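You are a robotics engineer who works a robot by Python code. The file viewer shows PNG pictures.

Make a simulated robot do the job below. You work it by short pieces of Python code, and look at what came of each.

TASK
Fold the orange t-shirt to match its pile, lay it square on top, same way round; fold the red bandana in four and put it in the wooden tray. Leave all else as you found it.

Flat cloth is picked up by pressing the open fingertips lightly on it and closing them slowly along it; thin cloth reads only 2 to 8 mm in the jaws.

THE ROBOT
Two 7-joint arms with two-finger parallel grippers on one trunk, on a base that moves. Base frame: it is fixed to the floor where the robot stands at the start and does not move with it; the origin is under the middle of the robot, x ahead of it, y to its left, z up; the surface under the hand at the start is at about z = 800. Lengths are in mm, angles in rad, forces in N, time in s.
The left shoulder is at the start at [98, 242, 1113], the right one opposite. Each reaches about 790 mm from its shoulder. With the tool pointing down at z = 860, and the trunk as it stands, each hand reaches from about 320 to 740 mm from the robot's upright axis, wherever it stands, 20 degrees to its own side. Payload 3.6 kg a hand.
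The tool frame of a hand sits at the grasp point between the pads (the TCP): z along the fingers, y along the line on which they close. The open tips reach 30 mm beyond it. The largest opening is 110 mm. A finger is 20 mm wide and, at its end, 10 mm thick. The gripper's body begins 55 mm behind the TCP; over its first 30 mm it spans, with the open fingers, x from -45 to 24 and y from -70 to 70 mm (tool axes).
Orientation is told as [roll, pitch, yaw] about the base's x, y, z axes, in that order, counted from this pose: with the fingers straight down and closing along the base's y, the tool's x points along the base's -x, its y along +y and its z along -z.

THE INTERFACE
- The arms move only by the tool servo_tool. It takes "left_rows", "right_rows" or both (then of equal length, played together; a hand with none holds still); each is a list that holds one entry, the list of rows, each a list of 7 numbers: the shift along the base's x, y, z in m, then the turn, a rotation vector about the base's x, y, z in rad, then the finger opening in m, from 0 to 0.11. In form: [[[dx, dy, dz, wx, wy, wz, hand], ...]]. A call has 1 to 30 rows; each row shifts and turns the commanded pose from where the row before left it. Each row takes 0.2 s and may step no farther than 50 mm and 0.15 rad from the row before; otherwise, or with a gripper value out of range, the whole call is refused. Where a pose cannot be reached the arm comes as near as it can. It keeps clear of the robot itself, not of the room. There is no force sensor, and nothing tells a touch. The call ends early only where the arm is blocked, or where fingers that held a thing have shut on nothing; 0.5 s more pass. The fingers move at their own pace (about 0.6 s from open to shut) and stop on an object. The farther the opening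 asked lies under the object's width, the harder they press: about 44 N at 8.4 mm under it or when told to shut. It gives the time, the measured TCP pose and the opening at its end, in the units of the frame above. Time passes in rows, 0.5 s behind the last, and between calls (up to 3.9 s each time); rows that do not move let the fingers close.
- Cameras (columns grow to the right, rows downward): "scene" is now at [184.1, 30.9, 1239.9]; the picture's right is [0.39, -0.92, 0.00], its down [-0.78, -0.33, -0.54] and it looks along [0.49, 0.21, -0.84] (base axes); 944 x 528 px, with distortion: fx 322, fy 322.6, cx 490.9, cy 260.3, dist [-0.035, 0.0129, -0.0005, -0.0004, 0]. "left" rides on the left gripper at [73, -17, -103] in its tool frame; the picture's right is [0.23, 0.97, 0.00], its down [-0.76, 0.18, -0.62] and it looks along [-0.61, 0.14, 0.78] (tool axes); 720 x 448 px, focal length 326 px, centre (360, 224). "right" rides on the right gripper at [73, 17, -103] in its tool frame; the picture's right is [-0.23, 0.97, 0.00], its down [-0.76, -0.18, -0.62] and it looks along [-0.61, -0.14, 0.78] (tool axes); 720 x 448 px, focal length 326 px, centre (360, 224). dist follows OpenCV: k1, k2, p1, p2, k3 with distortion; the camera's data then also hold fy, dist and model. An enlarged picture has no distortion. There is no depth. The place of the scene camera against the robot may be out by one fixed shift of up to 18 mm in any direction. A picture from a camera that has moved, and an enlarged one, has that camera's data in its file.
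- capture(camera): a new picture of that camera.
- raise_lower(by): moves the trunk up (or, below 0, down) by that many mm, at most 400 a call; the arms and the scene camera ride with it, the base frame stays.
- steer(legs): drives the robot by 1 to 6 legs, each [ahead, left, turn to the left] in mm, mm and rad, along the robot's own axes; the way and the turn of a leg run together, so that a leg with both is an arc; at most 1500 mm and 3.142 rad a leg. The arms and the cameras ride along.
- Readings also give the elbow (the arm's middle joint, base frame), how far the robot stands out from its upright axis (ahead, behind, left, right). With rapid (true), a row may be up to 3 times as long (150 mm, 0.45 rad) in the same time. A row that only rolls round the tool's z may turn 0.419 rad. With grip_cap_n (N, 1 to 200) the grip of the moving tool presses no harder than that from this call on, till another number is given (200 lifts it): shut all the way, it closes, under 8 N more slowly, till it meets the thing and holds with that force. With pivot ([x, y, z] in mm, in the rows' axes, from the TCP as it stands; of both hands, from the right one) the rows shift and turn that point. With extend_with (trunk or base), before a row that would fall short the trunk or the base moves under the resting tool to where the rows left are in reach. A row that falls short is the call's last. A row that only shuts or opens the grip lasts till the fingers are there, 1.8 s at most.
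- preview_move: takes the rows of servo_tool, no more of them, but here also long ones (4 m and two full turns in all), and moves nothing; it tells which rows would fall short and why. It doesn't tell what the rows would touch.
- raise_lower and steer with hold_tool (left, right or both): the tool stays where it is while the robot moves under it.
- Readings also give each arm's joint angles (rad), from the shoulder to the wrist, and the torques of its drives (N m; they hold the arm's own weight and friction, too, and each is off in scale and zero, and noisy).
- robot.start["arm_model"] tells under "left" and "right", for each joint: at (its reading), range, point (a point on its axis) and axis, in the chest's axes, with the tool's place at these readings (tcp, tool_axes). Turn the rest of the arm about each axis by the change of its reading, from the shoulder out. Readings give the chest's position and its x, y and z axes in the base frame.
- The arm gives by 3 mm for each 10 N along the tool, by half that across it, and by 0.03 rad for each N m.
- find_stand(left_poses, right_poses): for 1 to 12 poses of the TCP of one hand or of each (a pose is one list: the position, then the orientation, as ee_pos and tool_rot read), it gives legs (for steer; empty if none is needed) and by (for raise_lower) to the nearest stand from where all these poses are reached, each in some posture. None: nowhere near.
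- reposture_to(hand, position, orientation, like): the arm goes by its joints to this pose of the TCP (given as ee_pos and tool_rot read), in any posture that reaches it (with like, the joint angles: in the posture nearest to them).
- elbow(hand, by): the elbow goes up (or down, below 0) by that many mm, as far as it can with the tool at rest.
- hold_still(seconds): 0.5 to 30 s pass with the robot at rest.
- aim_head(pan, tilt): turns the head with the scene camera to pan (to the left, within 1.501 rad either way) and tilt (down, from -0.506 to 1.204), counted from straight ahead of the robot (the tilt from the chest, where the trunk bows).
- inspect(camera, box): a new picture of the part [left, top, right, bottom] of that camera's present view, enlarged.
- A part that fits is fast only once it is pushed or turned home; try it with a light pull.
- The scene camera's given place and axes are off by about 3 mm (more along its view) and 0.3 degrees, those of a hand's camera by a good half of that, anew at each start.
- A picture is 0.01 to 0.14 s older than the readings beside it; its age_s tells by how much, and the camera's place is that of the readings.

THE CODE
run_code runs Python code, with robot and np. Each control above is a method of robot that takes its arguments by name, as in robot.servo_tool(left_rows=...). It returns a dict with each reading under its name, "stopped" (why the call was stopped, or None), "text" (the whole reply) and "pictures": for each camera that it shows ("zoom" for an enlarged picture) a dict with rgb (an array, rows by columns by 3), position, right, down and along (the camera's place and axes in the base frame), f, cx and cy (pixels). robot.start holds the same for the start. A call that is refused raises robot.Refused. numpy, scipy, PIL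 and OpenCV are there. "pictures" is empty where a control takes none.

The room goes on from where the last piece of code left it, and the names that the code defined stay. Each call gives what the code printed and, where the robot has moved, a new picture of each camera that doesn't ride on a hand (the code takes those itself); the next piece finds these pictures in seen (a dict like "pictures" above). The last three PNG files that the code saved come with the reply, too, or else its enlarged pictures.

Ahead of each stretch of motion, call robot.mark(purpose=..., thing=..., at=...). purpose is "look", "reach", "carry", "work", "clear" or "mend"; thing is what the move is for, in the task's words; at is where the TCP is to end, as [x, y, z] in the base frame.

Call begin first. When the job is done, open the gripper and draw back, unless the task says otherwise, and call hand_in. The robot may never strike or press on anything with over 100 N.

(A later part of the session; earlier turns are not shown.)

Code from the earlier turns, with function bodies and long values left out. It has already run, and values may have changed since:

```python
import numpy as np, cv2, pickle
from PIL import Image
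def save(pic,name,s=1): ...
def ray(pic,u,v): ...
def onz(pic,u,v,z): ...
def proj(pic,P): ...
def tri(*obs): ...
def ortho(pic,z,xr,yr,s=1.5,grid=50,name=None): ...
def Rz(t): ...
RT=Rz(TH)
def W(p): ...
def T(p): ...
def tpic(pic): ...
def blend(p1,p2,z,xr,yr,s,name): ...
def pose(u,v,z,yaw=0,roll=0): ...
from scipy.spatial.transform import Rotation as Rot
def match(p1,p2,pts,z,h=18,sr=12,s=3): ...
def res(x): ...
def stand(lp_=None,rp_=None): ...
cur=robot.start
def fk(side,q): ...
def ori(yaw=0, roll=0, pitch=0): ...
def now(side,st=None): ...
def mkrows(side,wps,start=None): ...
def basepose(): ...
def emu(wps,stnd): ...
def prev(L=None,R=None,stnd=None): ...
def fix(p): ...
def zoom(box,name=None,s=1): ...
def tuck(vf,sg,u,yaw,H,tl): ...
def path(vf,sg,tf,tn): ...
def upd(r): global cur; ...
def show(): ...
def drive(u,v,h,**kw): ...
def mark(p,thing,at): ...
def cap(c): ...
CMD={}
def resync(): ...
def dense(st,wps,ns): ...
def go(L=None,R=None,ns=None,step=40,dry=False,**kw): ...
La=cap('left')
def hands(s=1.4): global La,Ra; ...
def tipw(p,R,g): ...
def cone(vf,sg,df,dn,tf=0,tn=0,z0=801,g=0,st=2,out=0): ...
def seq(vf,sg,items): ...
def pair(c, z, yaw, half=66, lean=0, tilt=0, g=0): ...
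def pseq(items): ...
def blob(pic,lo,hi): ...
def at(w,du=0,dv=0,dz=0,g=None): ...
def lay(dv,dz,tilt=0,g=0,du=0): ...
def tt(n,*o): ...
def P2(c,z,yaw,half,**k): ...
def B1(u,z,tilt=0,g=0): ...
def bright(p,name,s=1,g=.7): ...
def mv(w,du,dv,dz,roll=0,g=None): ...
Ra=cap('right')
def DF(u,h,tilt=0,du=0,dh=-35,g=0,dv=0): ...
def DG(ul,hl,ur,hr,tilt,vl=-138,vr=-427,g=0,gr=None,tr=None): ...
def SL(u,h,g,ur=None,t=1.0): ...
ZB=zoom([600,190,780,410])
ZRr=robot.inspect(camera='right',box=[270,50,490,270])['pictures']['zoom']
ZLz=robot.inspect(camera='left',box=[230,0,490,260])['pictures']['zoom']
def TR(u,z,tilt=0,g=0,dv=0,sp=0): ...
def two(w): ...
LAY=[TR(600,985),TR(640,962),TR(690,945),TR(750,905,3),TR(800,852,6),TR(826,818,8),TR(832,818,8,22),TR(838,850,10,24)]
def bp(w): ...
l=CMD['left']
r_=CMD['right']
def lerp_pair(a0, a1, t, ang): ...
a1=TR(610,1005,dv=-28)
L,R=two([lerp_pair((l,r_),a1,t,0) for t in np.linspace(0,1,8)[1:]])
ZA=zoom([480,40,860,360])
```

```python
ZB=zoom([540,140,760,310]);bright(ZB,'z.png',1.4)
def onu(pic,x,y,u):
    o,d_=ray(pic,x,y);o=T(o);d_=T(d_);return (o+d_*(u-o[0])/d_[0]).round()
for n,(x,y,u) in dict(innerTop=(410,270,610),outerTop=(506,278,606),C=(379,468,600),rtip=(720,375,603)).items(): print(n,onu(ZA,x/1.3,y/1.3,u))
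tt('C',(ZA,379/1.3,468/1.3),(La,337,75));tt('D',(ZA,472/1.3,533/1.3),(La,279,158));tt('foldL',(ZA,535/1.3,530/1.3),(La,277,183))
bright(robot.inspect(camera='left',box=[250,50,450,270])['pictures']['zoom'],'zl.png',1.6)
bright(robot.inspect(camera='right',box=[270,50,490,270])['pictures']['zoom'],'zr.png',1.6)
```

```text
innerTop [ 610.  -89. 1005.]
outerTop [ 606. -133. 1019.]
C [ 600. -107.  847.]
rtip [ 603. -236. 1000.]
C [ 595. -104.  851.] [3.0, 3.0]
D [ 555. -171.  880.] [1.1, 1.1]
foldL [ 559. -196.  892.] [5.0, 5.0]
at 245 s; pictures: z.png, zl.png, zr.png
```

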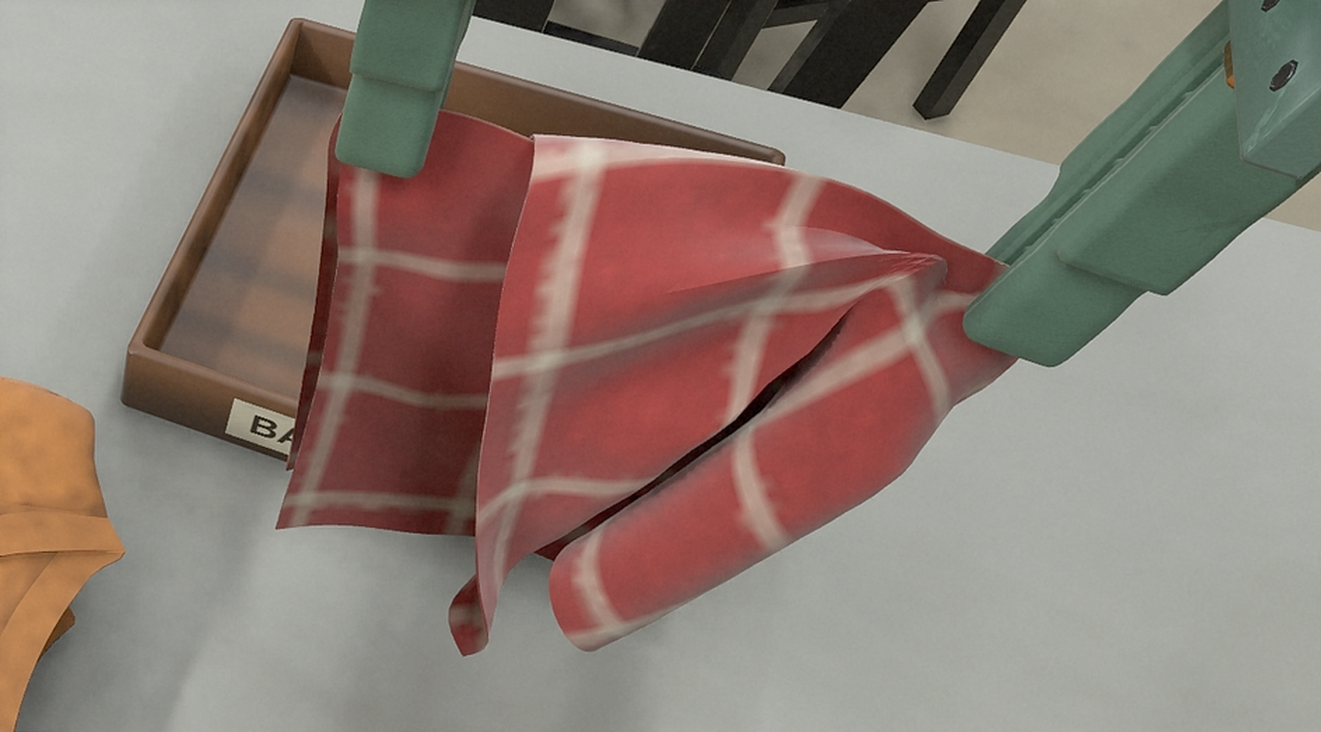

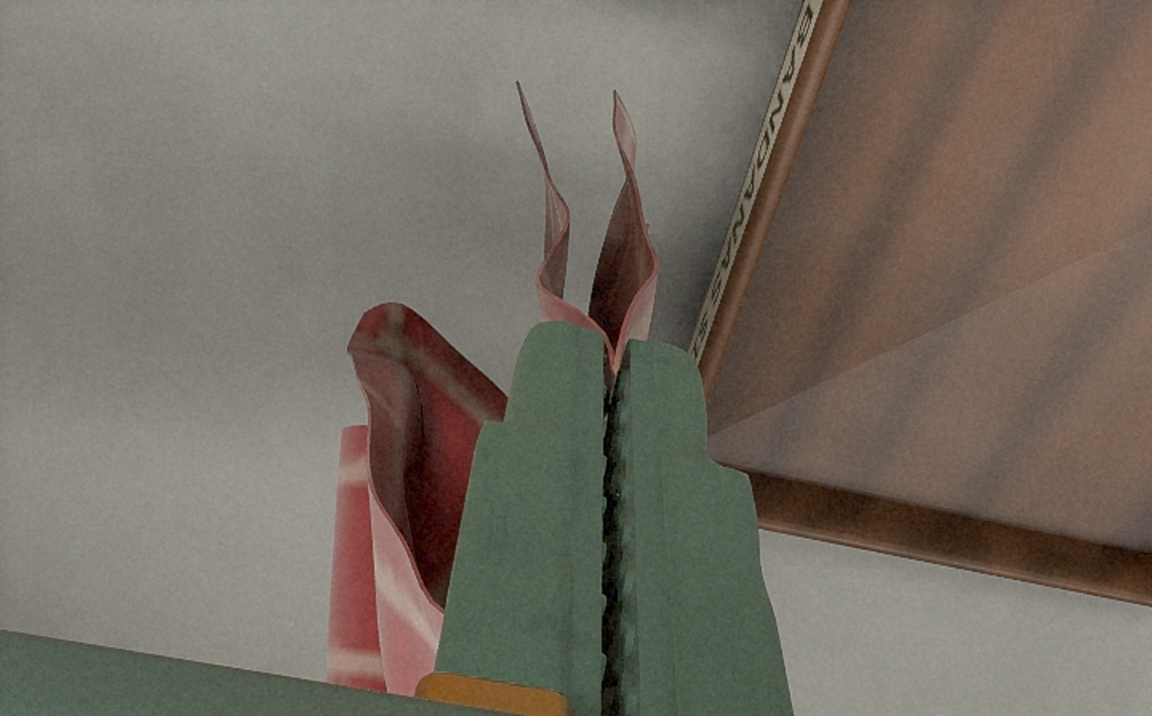

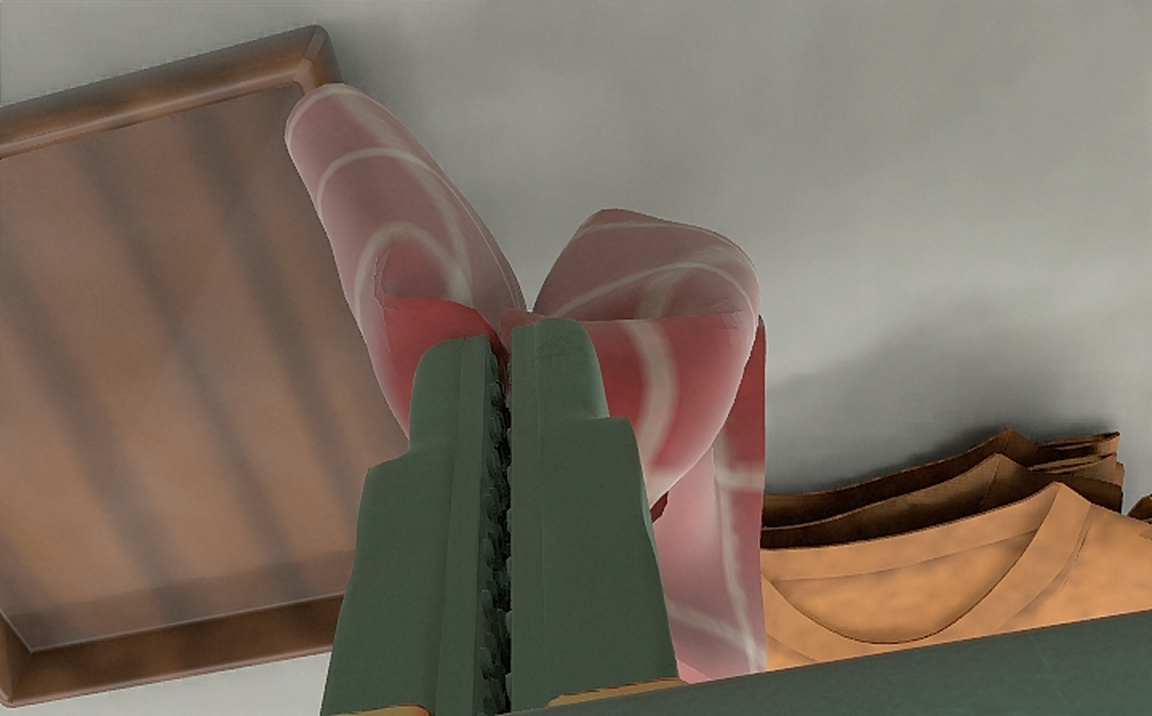

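```python
def TQ(u,z,du,dz,tilt=0,g=0,dv=0,gl=None):
    o=pair((0,0),0,-1,lean=3,tilt=tilt)
    return tipw((u+3+du,-66+dv,z+dz),o[0][1],g if gl is None else gl),tipw((u,-212+dv,z),o[1][1],g)
w=[TQ(600,948,0,15,dv=-14),TQ(650,942,0,15,dv=-3),TQ(700,930,3,14),TQ(755,897,8,11,2),TQ(798,852,12,6,5)]
L,R=two(w);go(L,R,dry=True)
mark('carry','red bandana',L[-1][0])
r=go(L,R,step=[15,14,14,14,13])
hands();ZA=zoom([490,110,730,290]);bright(ZA,'z.png',1.3)
```

```text
10 every row is in reach
left err [ 0.4 -0.5  0.1] gap 1.8 tq [12.43, 0.02, 6.58, 0.25, -0.17, -0.14, 0.08]
right err [ 0.5  0.6 -0.1] gap 1.8 tq [15.36, -0.43, 5.58, 1.47, 0.04, -0.02, -0.12]
at 251 s; pictures: scene, h.png, z.png
```

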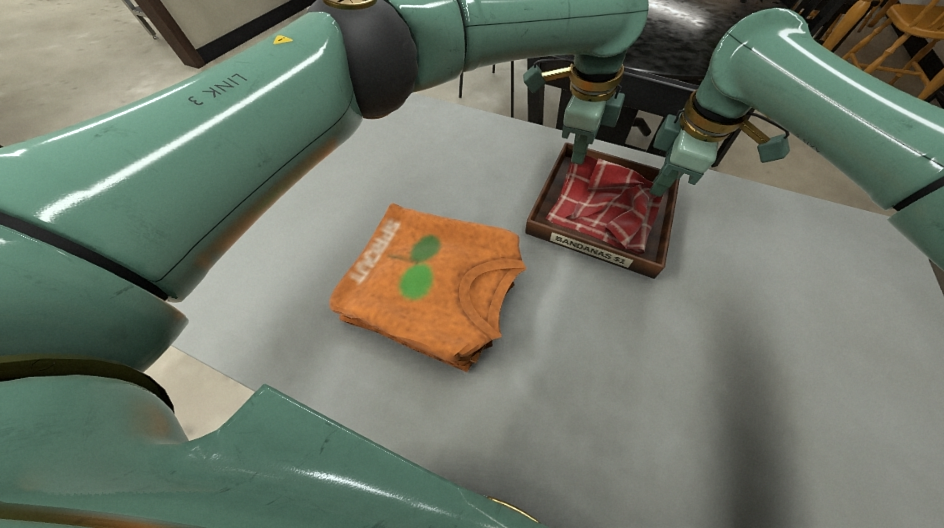

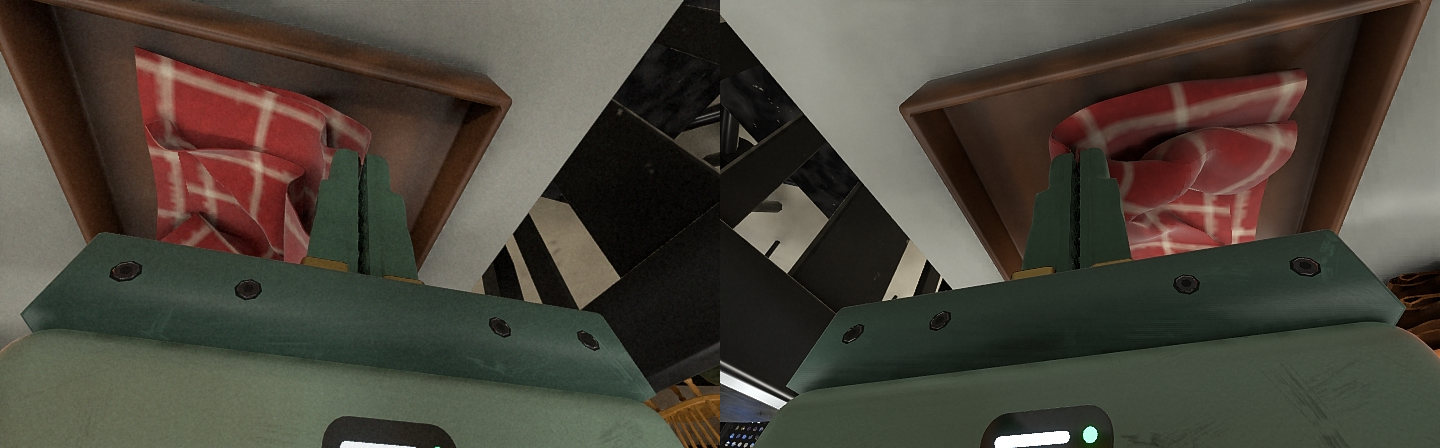

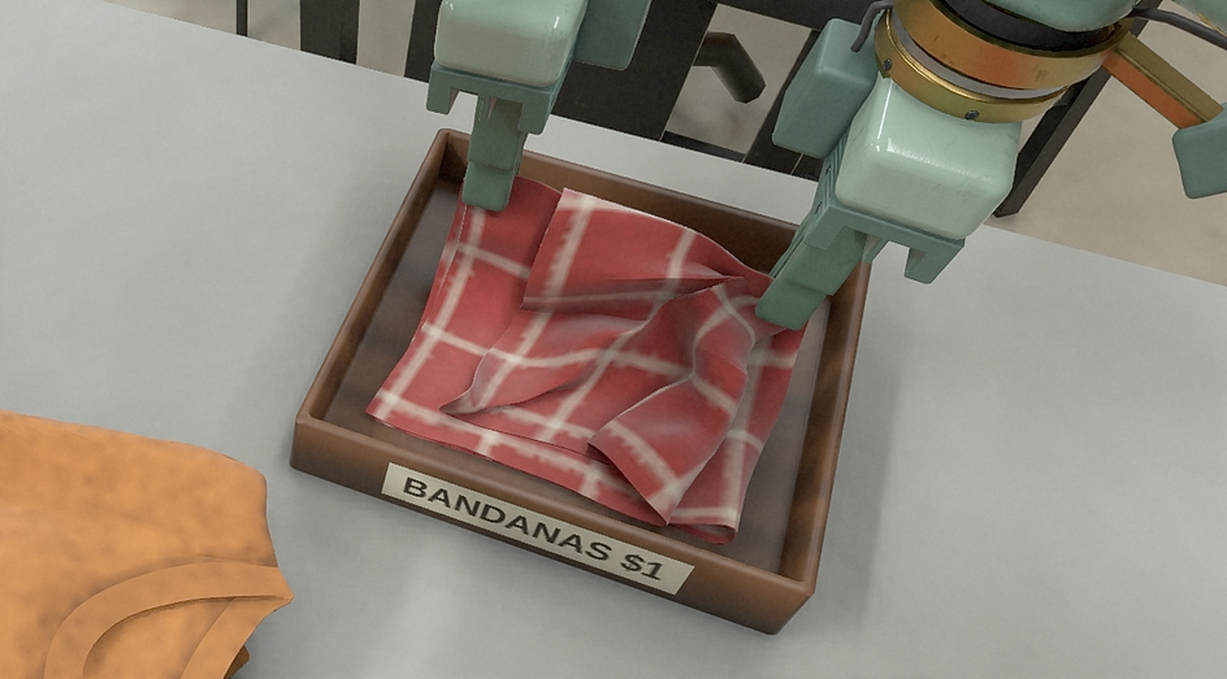

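```python
for n,uv in dict(C=(366,412),foldR=(735,540),foldL=(668,524),D=(442,408)).items(): print(n,T(onz(ZA,uv[0]/1.3,uv[1]/1.3,807)).round())
print('left cam tray far left rim',T(onz(La,510,100,831)).round(),'right cam far right rim',T(onz(Ra,183,104,831)).round())
w=[TQ(818,828,13,2,7),TQ(823,815,13,-1,7)]
L,R=two(w)
r=go(L,R,step=[10,6])
hands();ZA=zoom([490,110,730,290]);bright(ZA,'z.png',1.3)
```

```text
C [700. -57. 807.]
foldR [ 693. -225.  807.]
foldL [ 690. -197.  807.]
D [716. -89. 807.]
left cam tray far left rim [884. -31. 831.] right cam far right rim [ 879. -252.  831.]
left err [ 0.4 -0.5  0.7] gap 2.1 tq [11.81, -0.43, 4.85, 0.91, -0.25, -0.13, 0.06]
right err [-0.1  1.4  1.8] gap 1.8 tq [13.97, 1.26, 3.76, 1.59, -0.1, -0.34, -0.1]
at 253 s; pictures: scene, h.png, z.png
```

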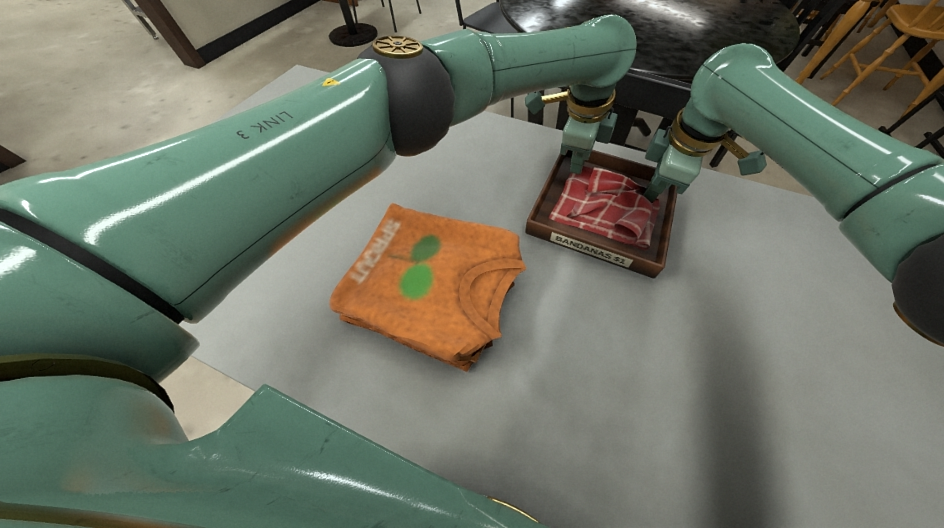

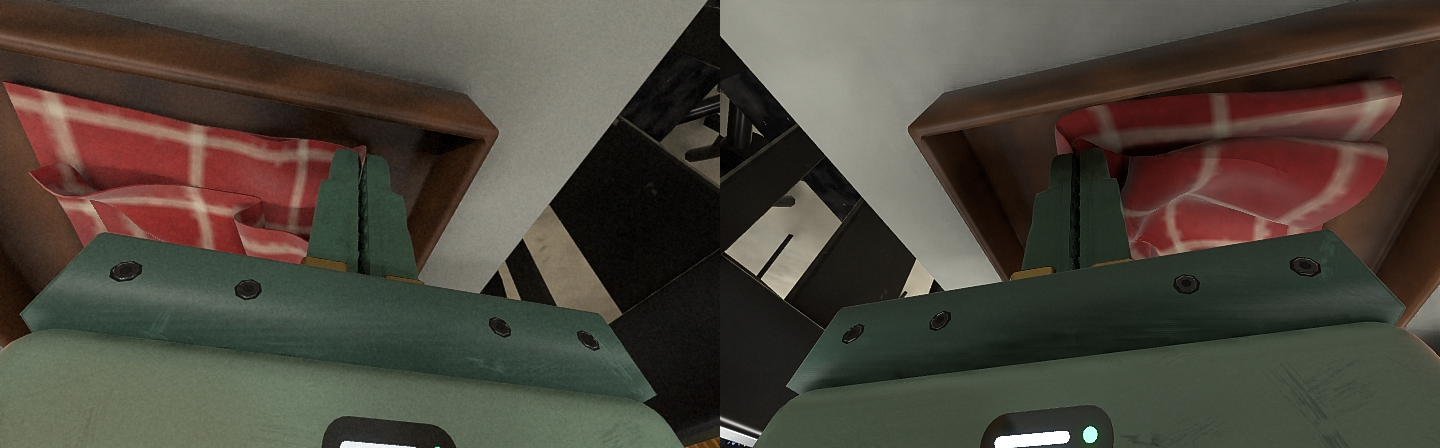

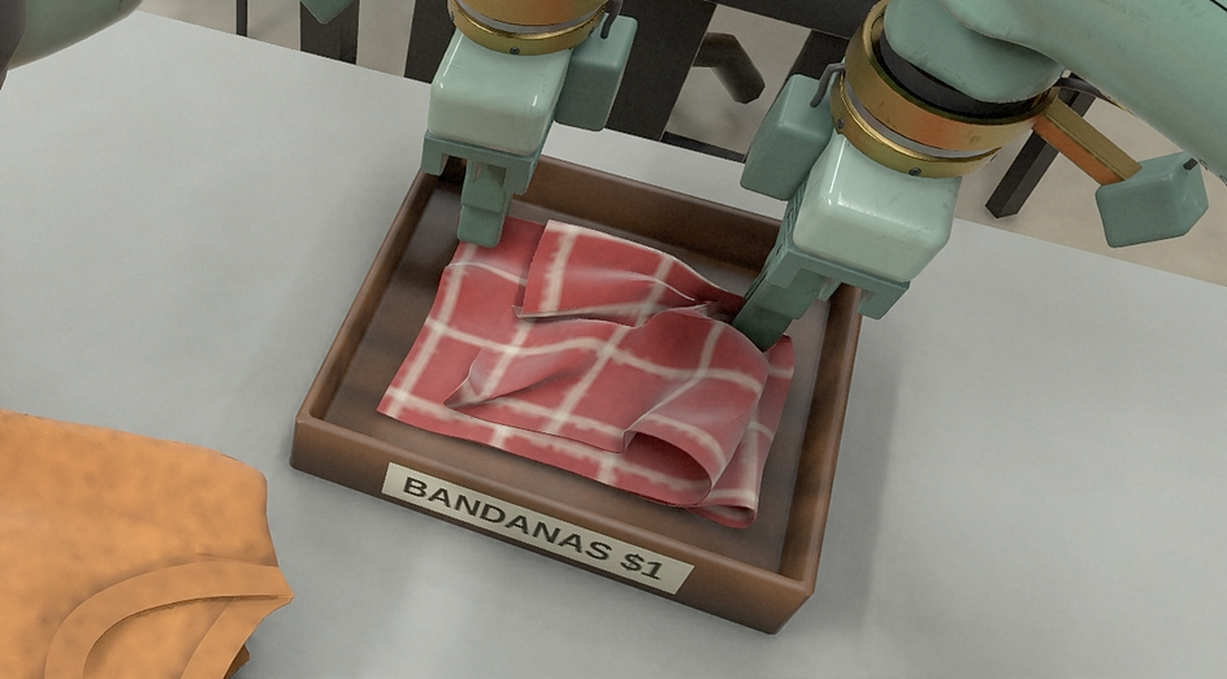

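```python
w=[TQ(829,818,11,-1,7,g=22,gl=18),TQ(835,845,6,0,9,g=22,gl=18)]
L,R=two(w)
L+=[tipw((790,-40,900),ori(-91,-3),30)];R+=[tipw((780,-260,900),ori(89,3),30)]
go(L,R,dry=True)
mark('clear','red bandana',L[-1][0])
r=go(L,R,ns=[3,3,4])
hands();ZA=zoom([500,125,700,290]);bright(ZA,'z.png',1.4)
a=ortho(tpic(La),813,(650,890),(-260,-20),2.8,grid=25);b=ortho(tpic(Ra),813,(650,890),(-260,-20),2.8,grid=25)
Image.fromarray(np.hstack([a,b])).save('o.png')
```

```text
5 every row is in reach
left err [ 0.7 -0.7 -0.3] gap 29.7 tq [11.73, -0.49, 7.28, -0.12, -0.01, -0.23, 0.03]
right err [-0.2  0.7  0.9] gap 30.8 tq [15.07, -0.34, 5.9, 1.17, 0.22, -0.06, -0.13]
at 256 s; pictures: scene, h.png, z.png, o.png
```

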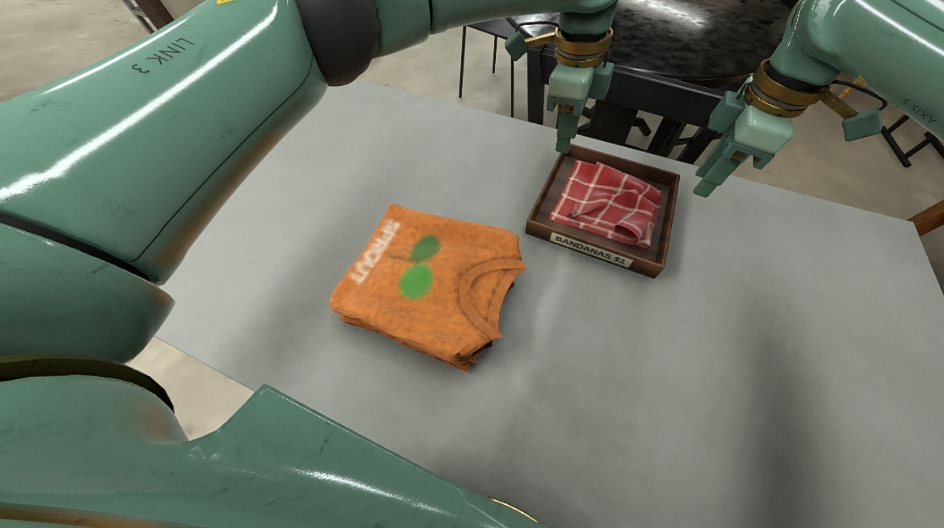

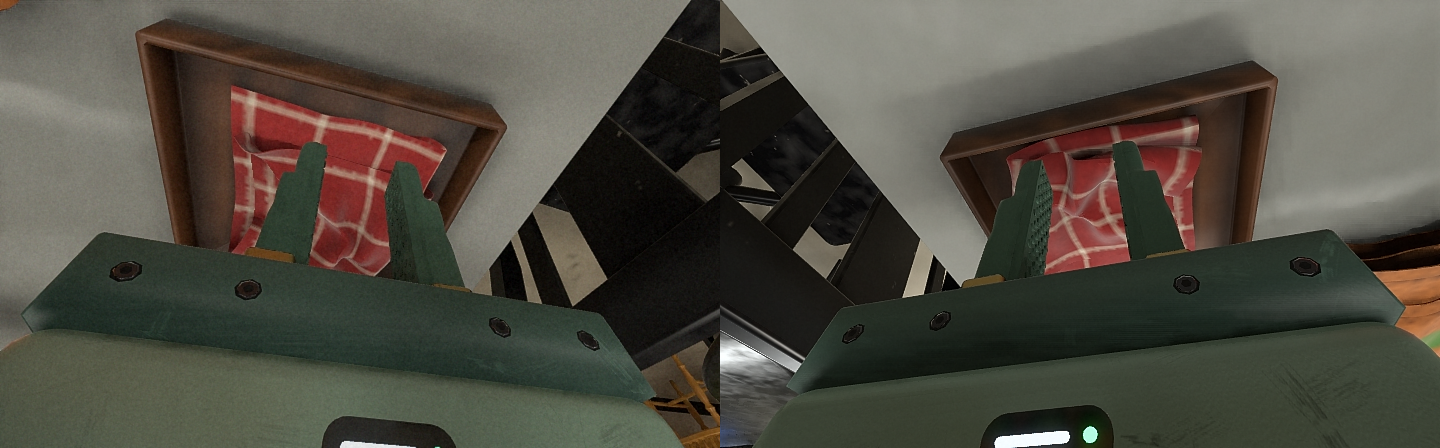

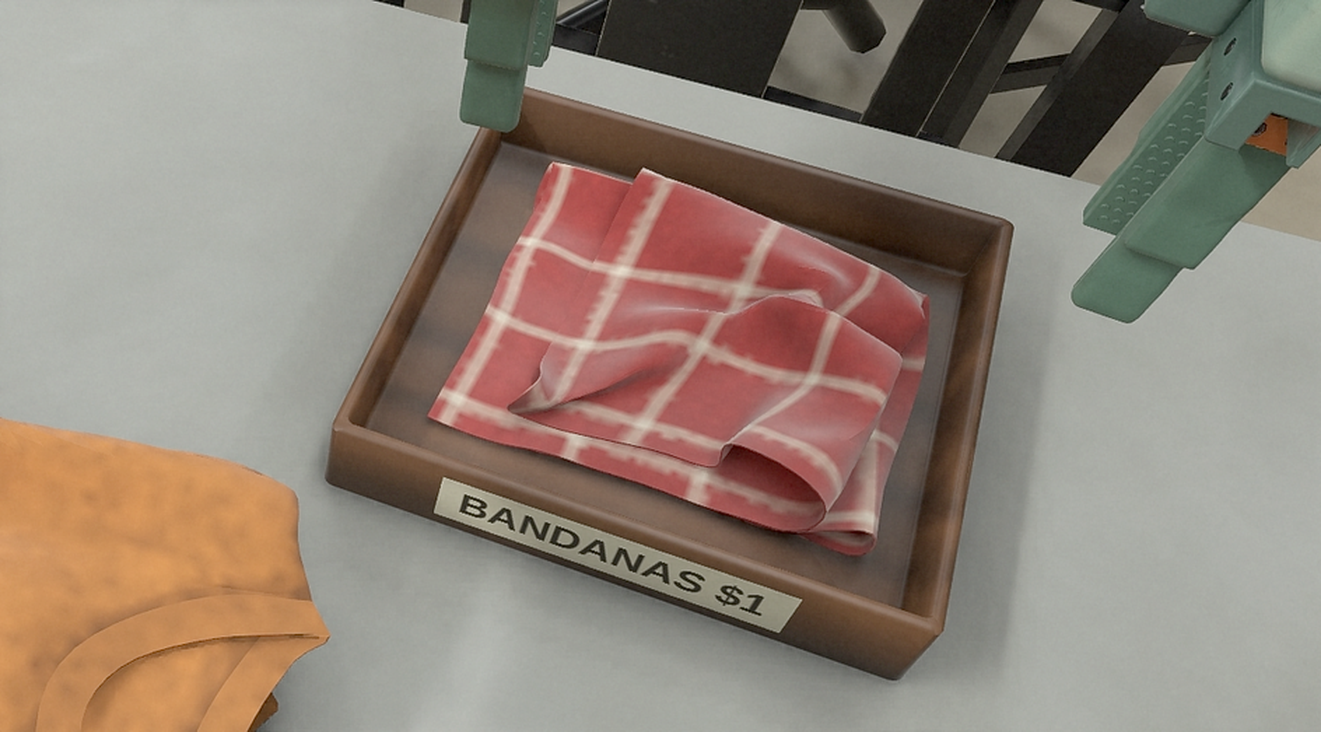

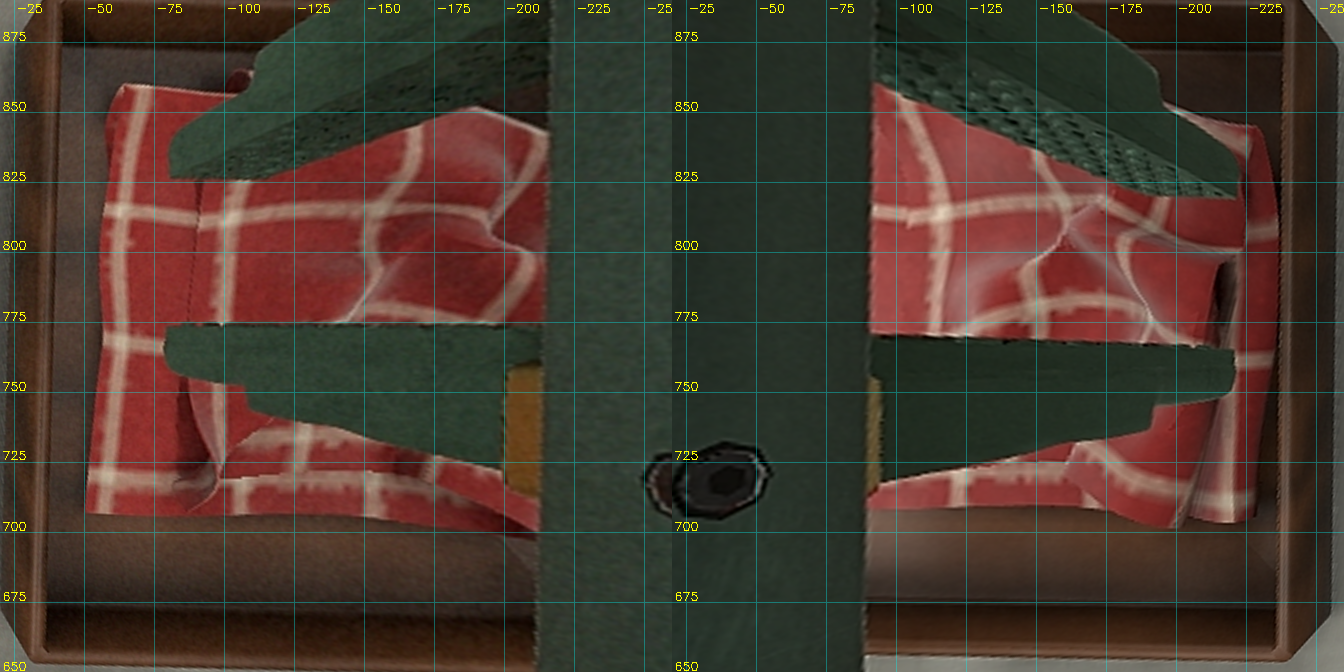

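```python
ZLz=robot.inspect(camera='left',box=[200,70,470,280])['pictures']['zoom'];bright(ZLz,'zl.png',1.6)
ZRr=robot.inspect(camera='right',box=[270,90,520,280])['pictures']['zoom'];bright(ZRr,'zr.png',1.6)
tt('C',(ZA,428/1.4,416/1.4),(La,231,86));tt('D tip',(ZA,508/1.4,408/1.4),(La,232,140));tt('rim near left',(ZA,336/1.4,422/1.4),(La,137,33));tt('rim near right',(ZA,940/1.4,632/1.4),(Ra,556,82));tt('fold corner',(ZA,872/1.4,548/1.4),(Ra,477,117))
```

```text
C [705. -58. 802.] [3.0, 3.0]
D tip [708. -89. 817.] [1.3, 1.3]
rim near left [665. -30. 830.] [3.9, 3.9]
rim near right [ 661. -248.  830.] [3.1, 3.1]
fold corner [ 703. -228.  812.] [2.5, 2.5]
at 256 s; pictures: zl.png, zr.png
```

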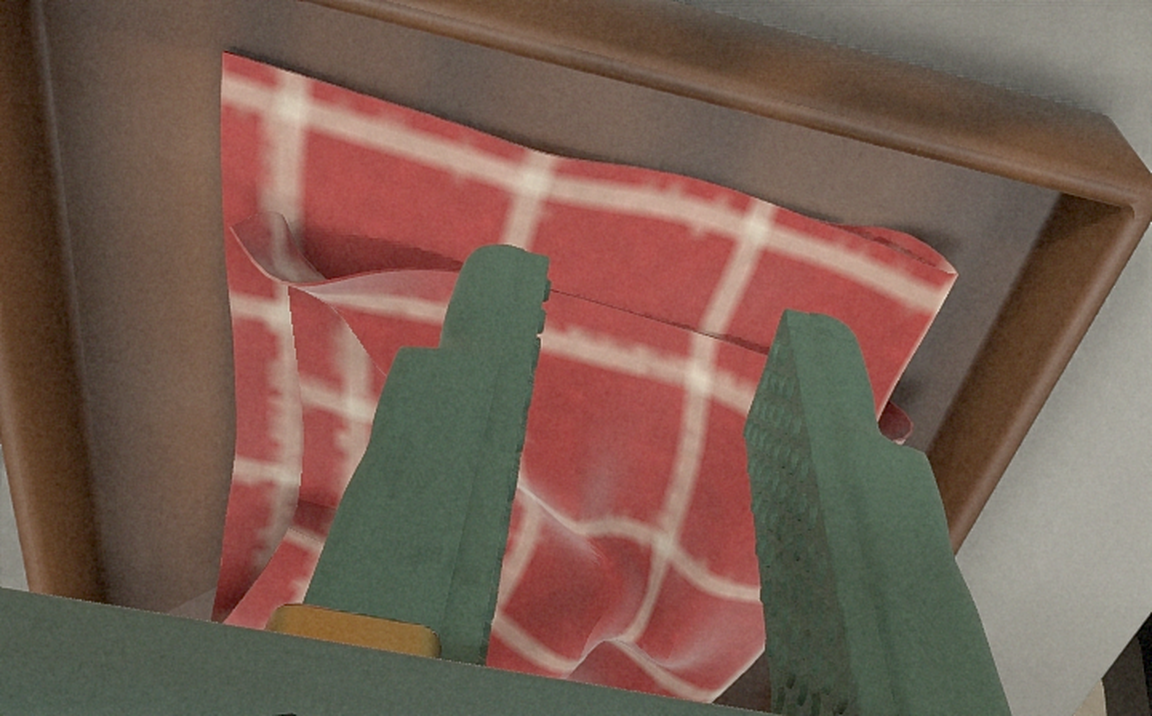

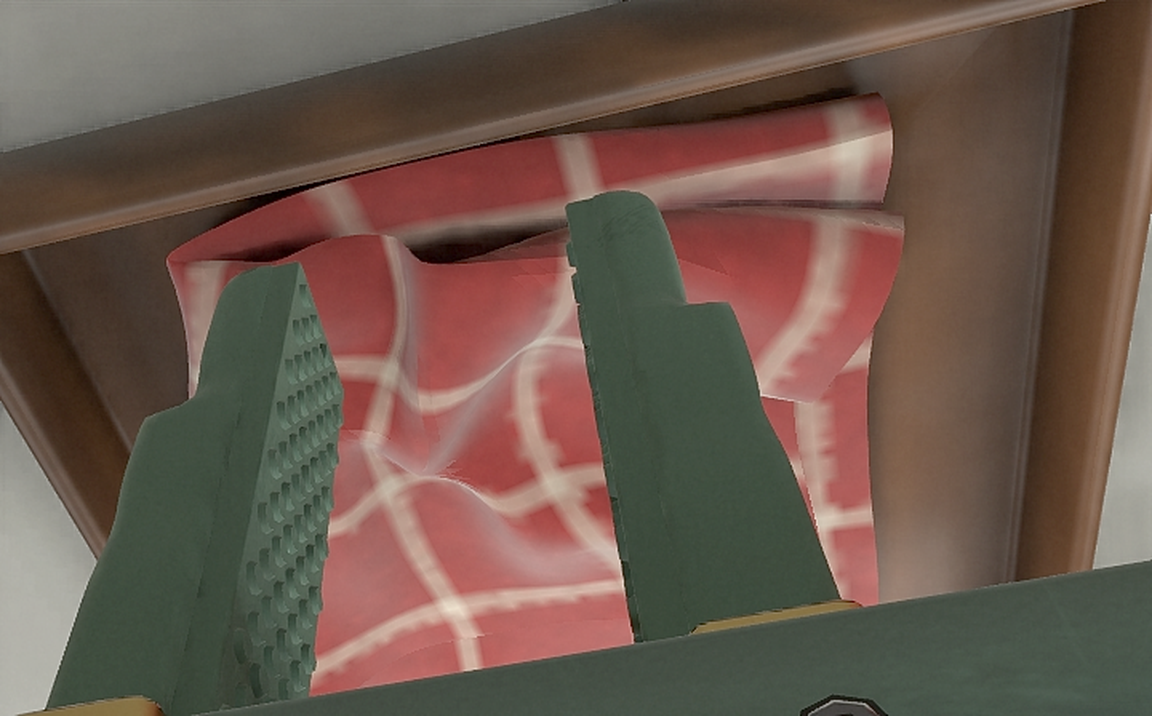

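```python
print(now('left'), now('right'))
z=zoom([470,100,730,310],'z1.png')
hands()
```

```text
(array([790.68962235, -39.15930424, 929.7       ]), array([[-0.0155618 ,  0.99987824, -0.0011586 ],
       [-0.99842109, -0.01547655,  0.05399827],
       [ 0.05397376,  0.00199708,  0.99854036]])) (array([ 779.78418716, -260.8883314 ,  930.9       ]), array([[ 0.02114061, -0.9997713 , -0.00322708],
       [ 0.99809461,  0.02129208, -0.05791202],
       [ 0.05796749, -0.00199664,  0.99831647]]))
at 256 s; pictures: z1.png, h.png
```

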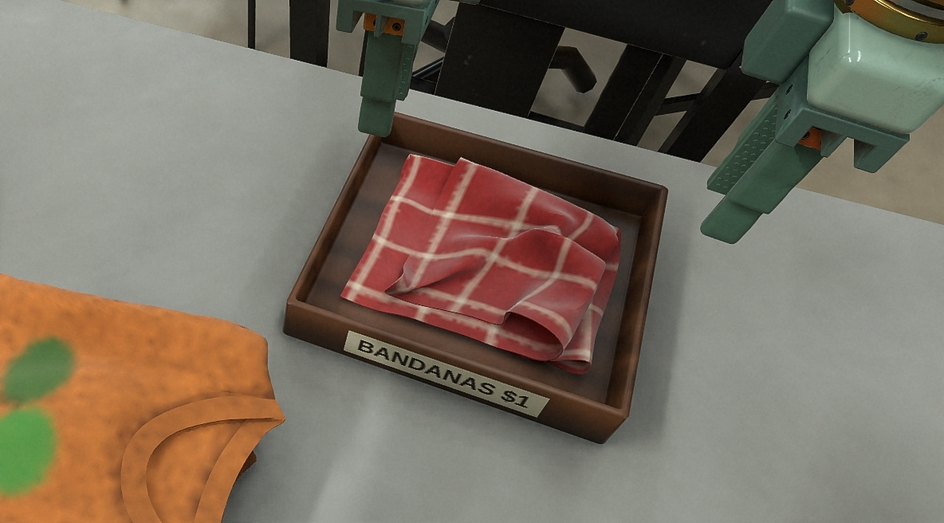

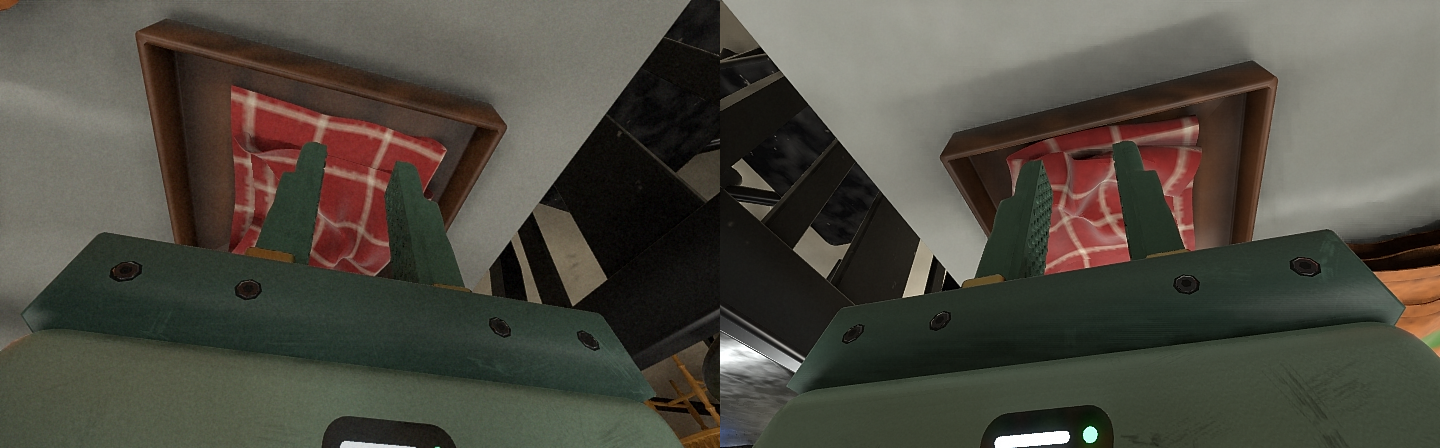

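```python
z=zoom([540,128,660,225],'z1.png')
print(z['rgb'].shape)
ortho(tpic(z),812,(660,890),(-260,-20),4,20,'o1.png')
p=robot.inspect(camera='left',box=[190,60,480,260])['pictures']['zoom']
Lz=p
Image.fromarray(np.clip(p['rgb']*1.3,0,255).astype(np.uint8)).save('l1.png')
print(cur['left_joint angles'] if 'left_joint angles' in cur else cur.keys())
```

```text
(523, 944, 3)
[1.838, 0.237, -1.656, 0.981, 2.258, -1.81, -0.283]
at 256 s; pictures: z1.png, o1.png, l1.png
```

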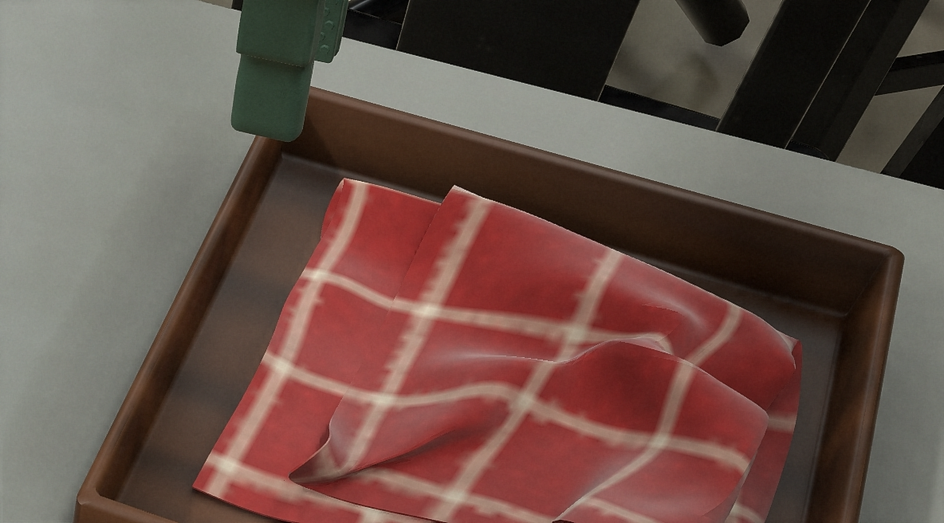

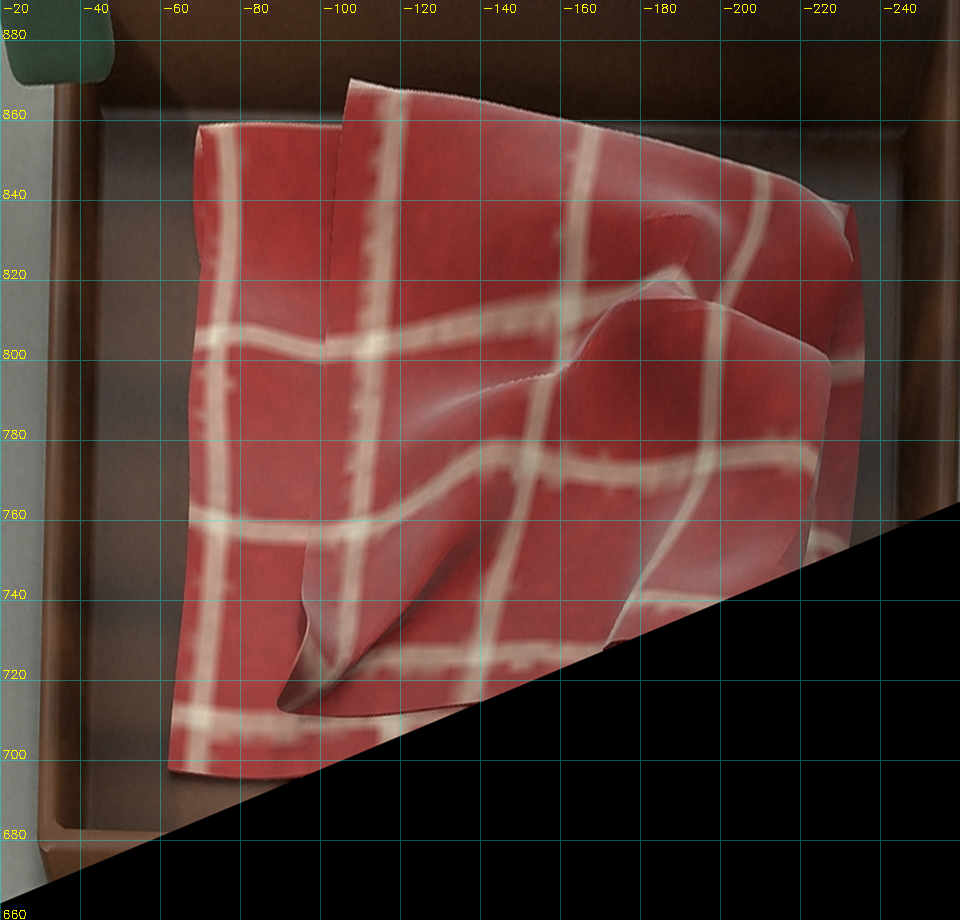

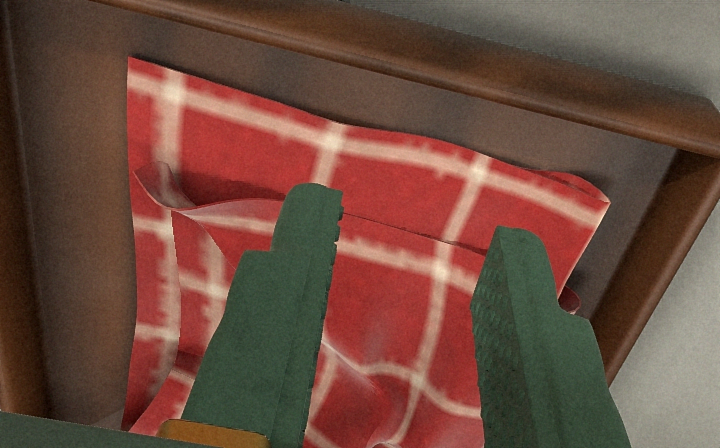

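```python
Rf=ori(-25,0)
w0=tipw((722,-94,848),Rf,30)
go([tipw((745,-75,880),ori(-50,-1),30),w0],dry=True)
```

```text
10 every row is in reach
at 256 s; pictures: scene
```

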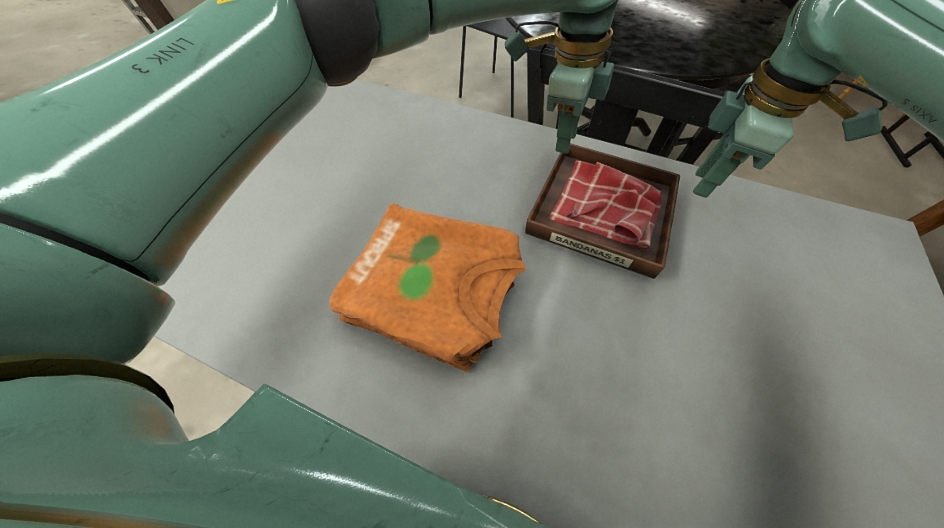

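```python
mark('reach','red bandana',(722,-94,878))
go([tipw((745,-75,880),ori(-50,-1),30),w0])
hands()
Lz=robot.inspect(camera='left',box=[230,90,500,290])['pictures']['zoom']
Image.fromarray(np.clip(Lz['rgb']*1.3,0,255).astype(np.uint8)).save('l1.png')
Sz=zoom([535,160,655,255],'z1.png')
print(now('left'))
```

```text
left err [ 0.8 -1.4 -0.3] gap 29.7 tq [11.4, 0.18, 8.0, -0.86, 0.01, -0.24, 0.04]
(array([722.76885063, -95.41718164, 877.7       ]), array([[ 9.08388988e-01,  4.18122769e-01,  1.67250000e-03],
       [-4.18126114e-01,  9.08381721e-01,  3.63354626e-03],
       [ 2.71050543e-20, -3.99998933e-03,  9.99992000e-01]]))
at 258 s; pictures: scene, h.png, l1.png, z1.png
```

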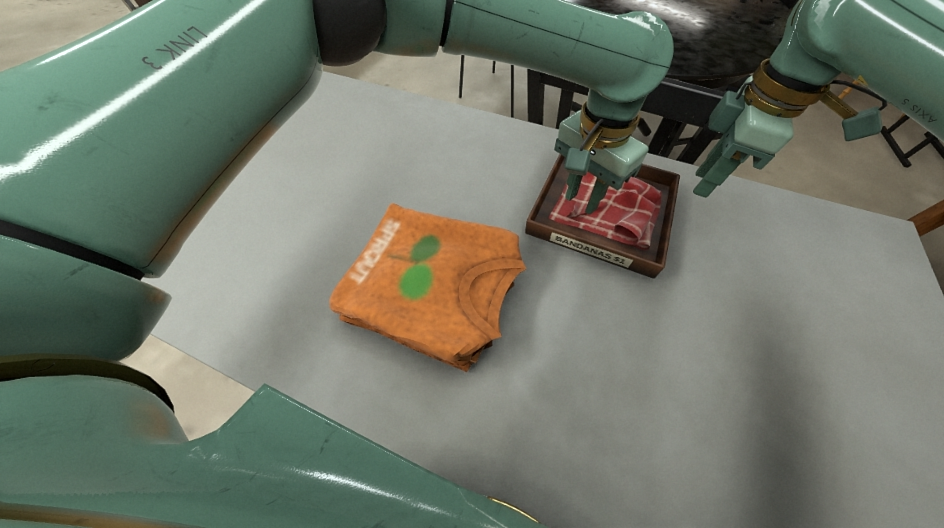

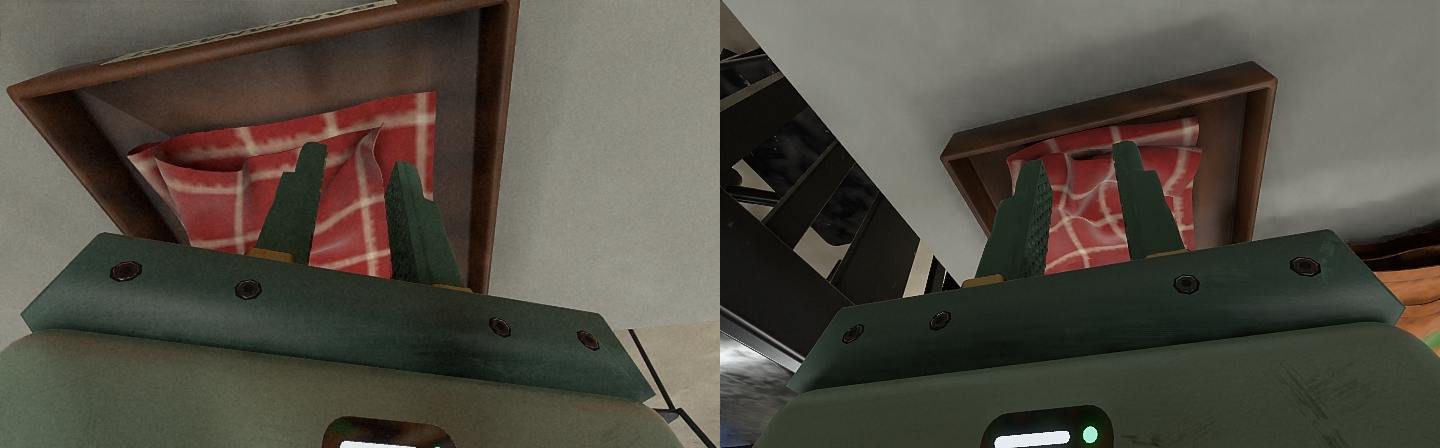

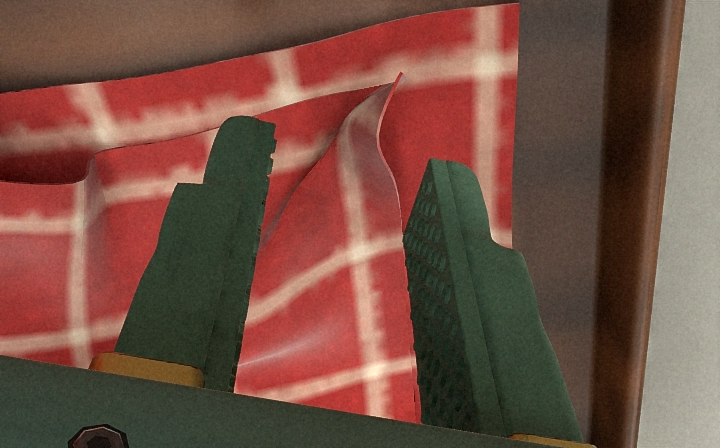

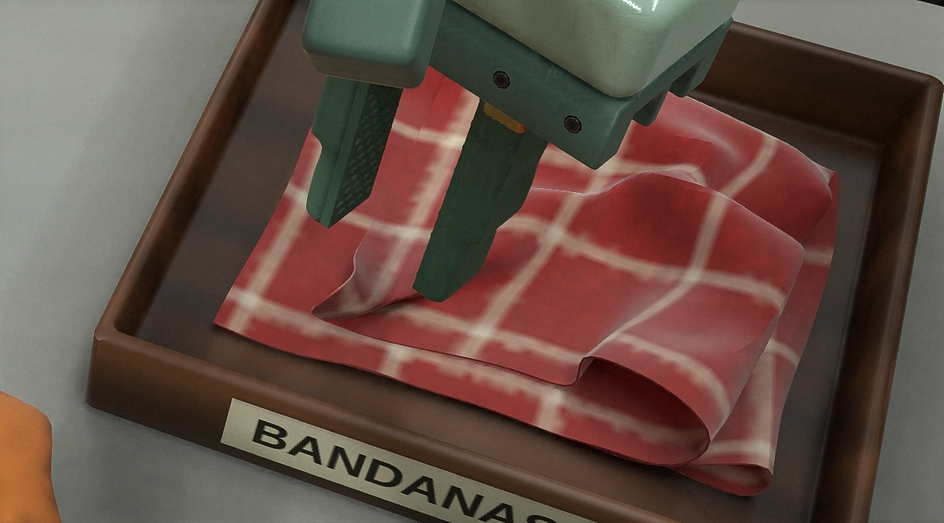

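```python
tt('D',(p,135,172),(Lz,402,73))
tt('C',(p,128,57),(Lz,518,4))
tt('lowX',(p,172,88),(Lz,488,62))
tt('lowX2',(p,330,140),(Lz,490,240))
tt('edge',(p,175,210),(Lz,379,135))
tt('edge2',(p,245,199),(Lz,399,195))
tt('topX1',(p,155,222),(Lz,288,90))
tt('D s',(Sz,312,313),(Lz,402,73))
tt('C s',(Sz,215,325),(Lz,518,4))
tt('topX s',(Sz,400,243),(Lz,358,252))
ortho(tpic(Lz),814,(680,790),(-150,-40),7,10,'o1.png')
```

```text
D [712. -81. 824.] [0.7, 0.7]
C [707. -53. 809.] [1.0, 1.0]
lowX [719. -60. 808.] [1.3, 1.3]
lowX2 [768. -65. 811.] [1.2, 1.2]
edge [724. -89. 827.] [0.1, 0.1]
edge2 [745. -87. 819.] [1.2, 1.2]
topX1 [ 714. -108.  811.] [2.3, 2.3]
D s [721. -86. 802.] [3.5, 3.5]
C s [711. -57. 797.] [4.8, 4.8]
topX s [ 795. -108.  769.] [0.1, 0.1]
at 258 s; pictures: o1.png
```

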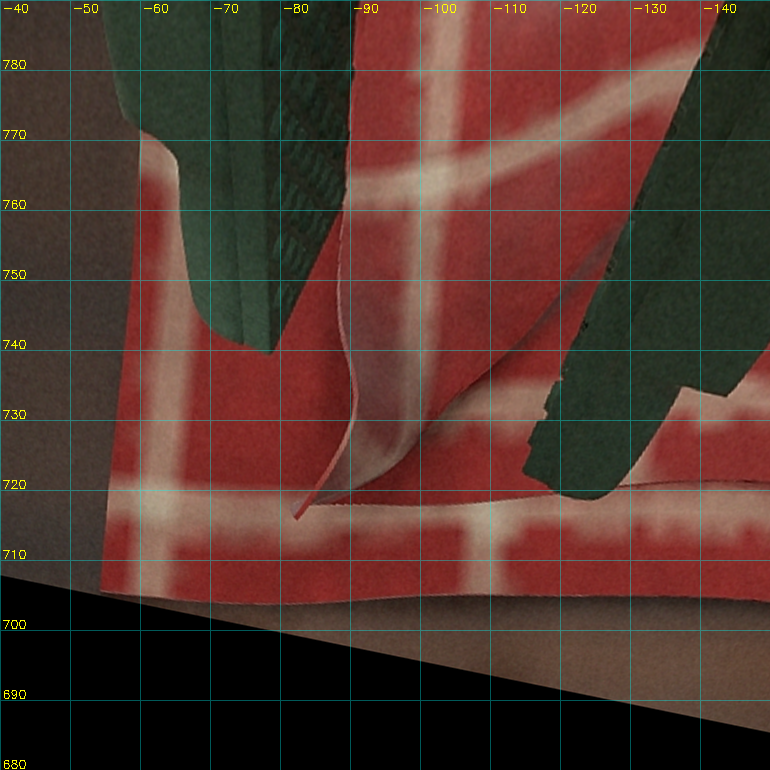

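```python
w1=tipw((723,-92,814.5),Rf,30)
mark('reach','red bandana',(723,-92,844))
go([w1,at(w1,g=0),at(w1,g=0)],ns=[3,4,1])
print(now('left')[0])
Lz=robot.inspect(camera='left',box=[230,60,500,260])['pictures']['zoom']
Image.fromarray(np.clip(Lz['rgb']*1.3,0,255).astype(np.uint8)).save('l1.png')
Sz=zoom([535,160,655,255],'z1.png')
```

```text
left err [ 0.7 -0.9  0.7] gap 1.8 tq [11.01, -0.02, 7.66, -0.41, -0.09, -0.19, 0.07]
[723.74135555 -92.86684162 845.2       ]
at 262 s; pictures: scene, l1.png, z1.png
```

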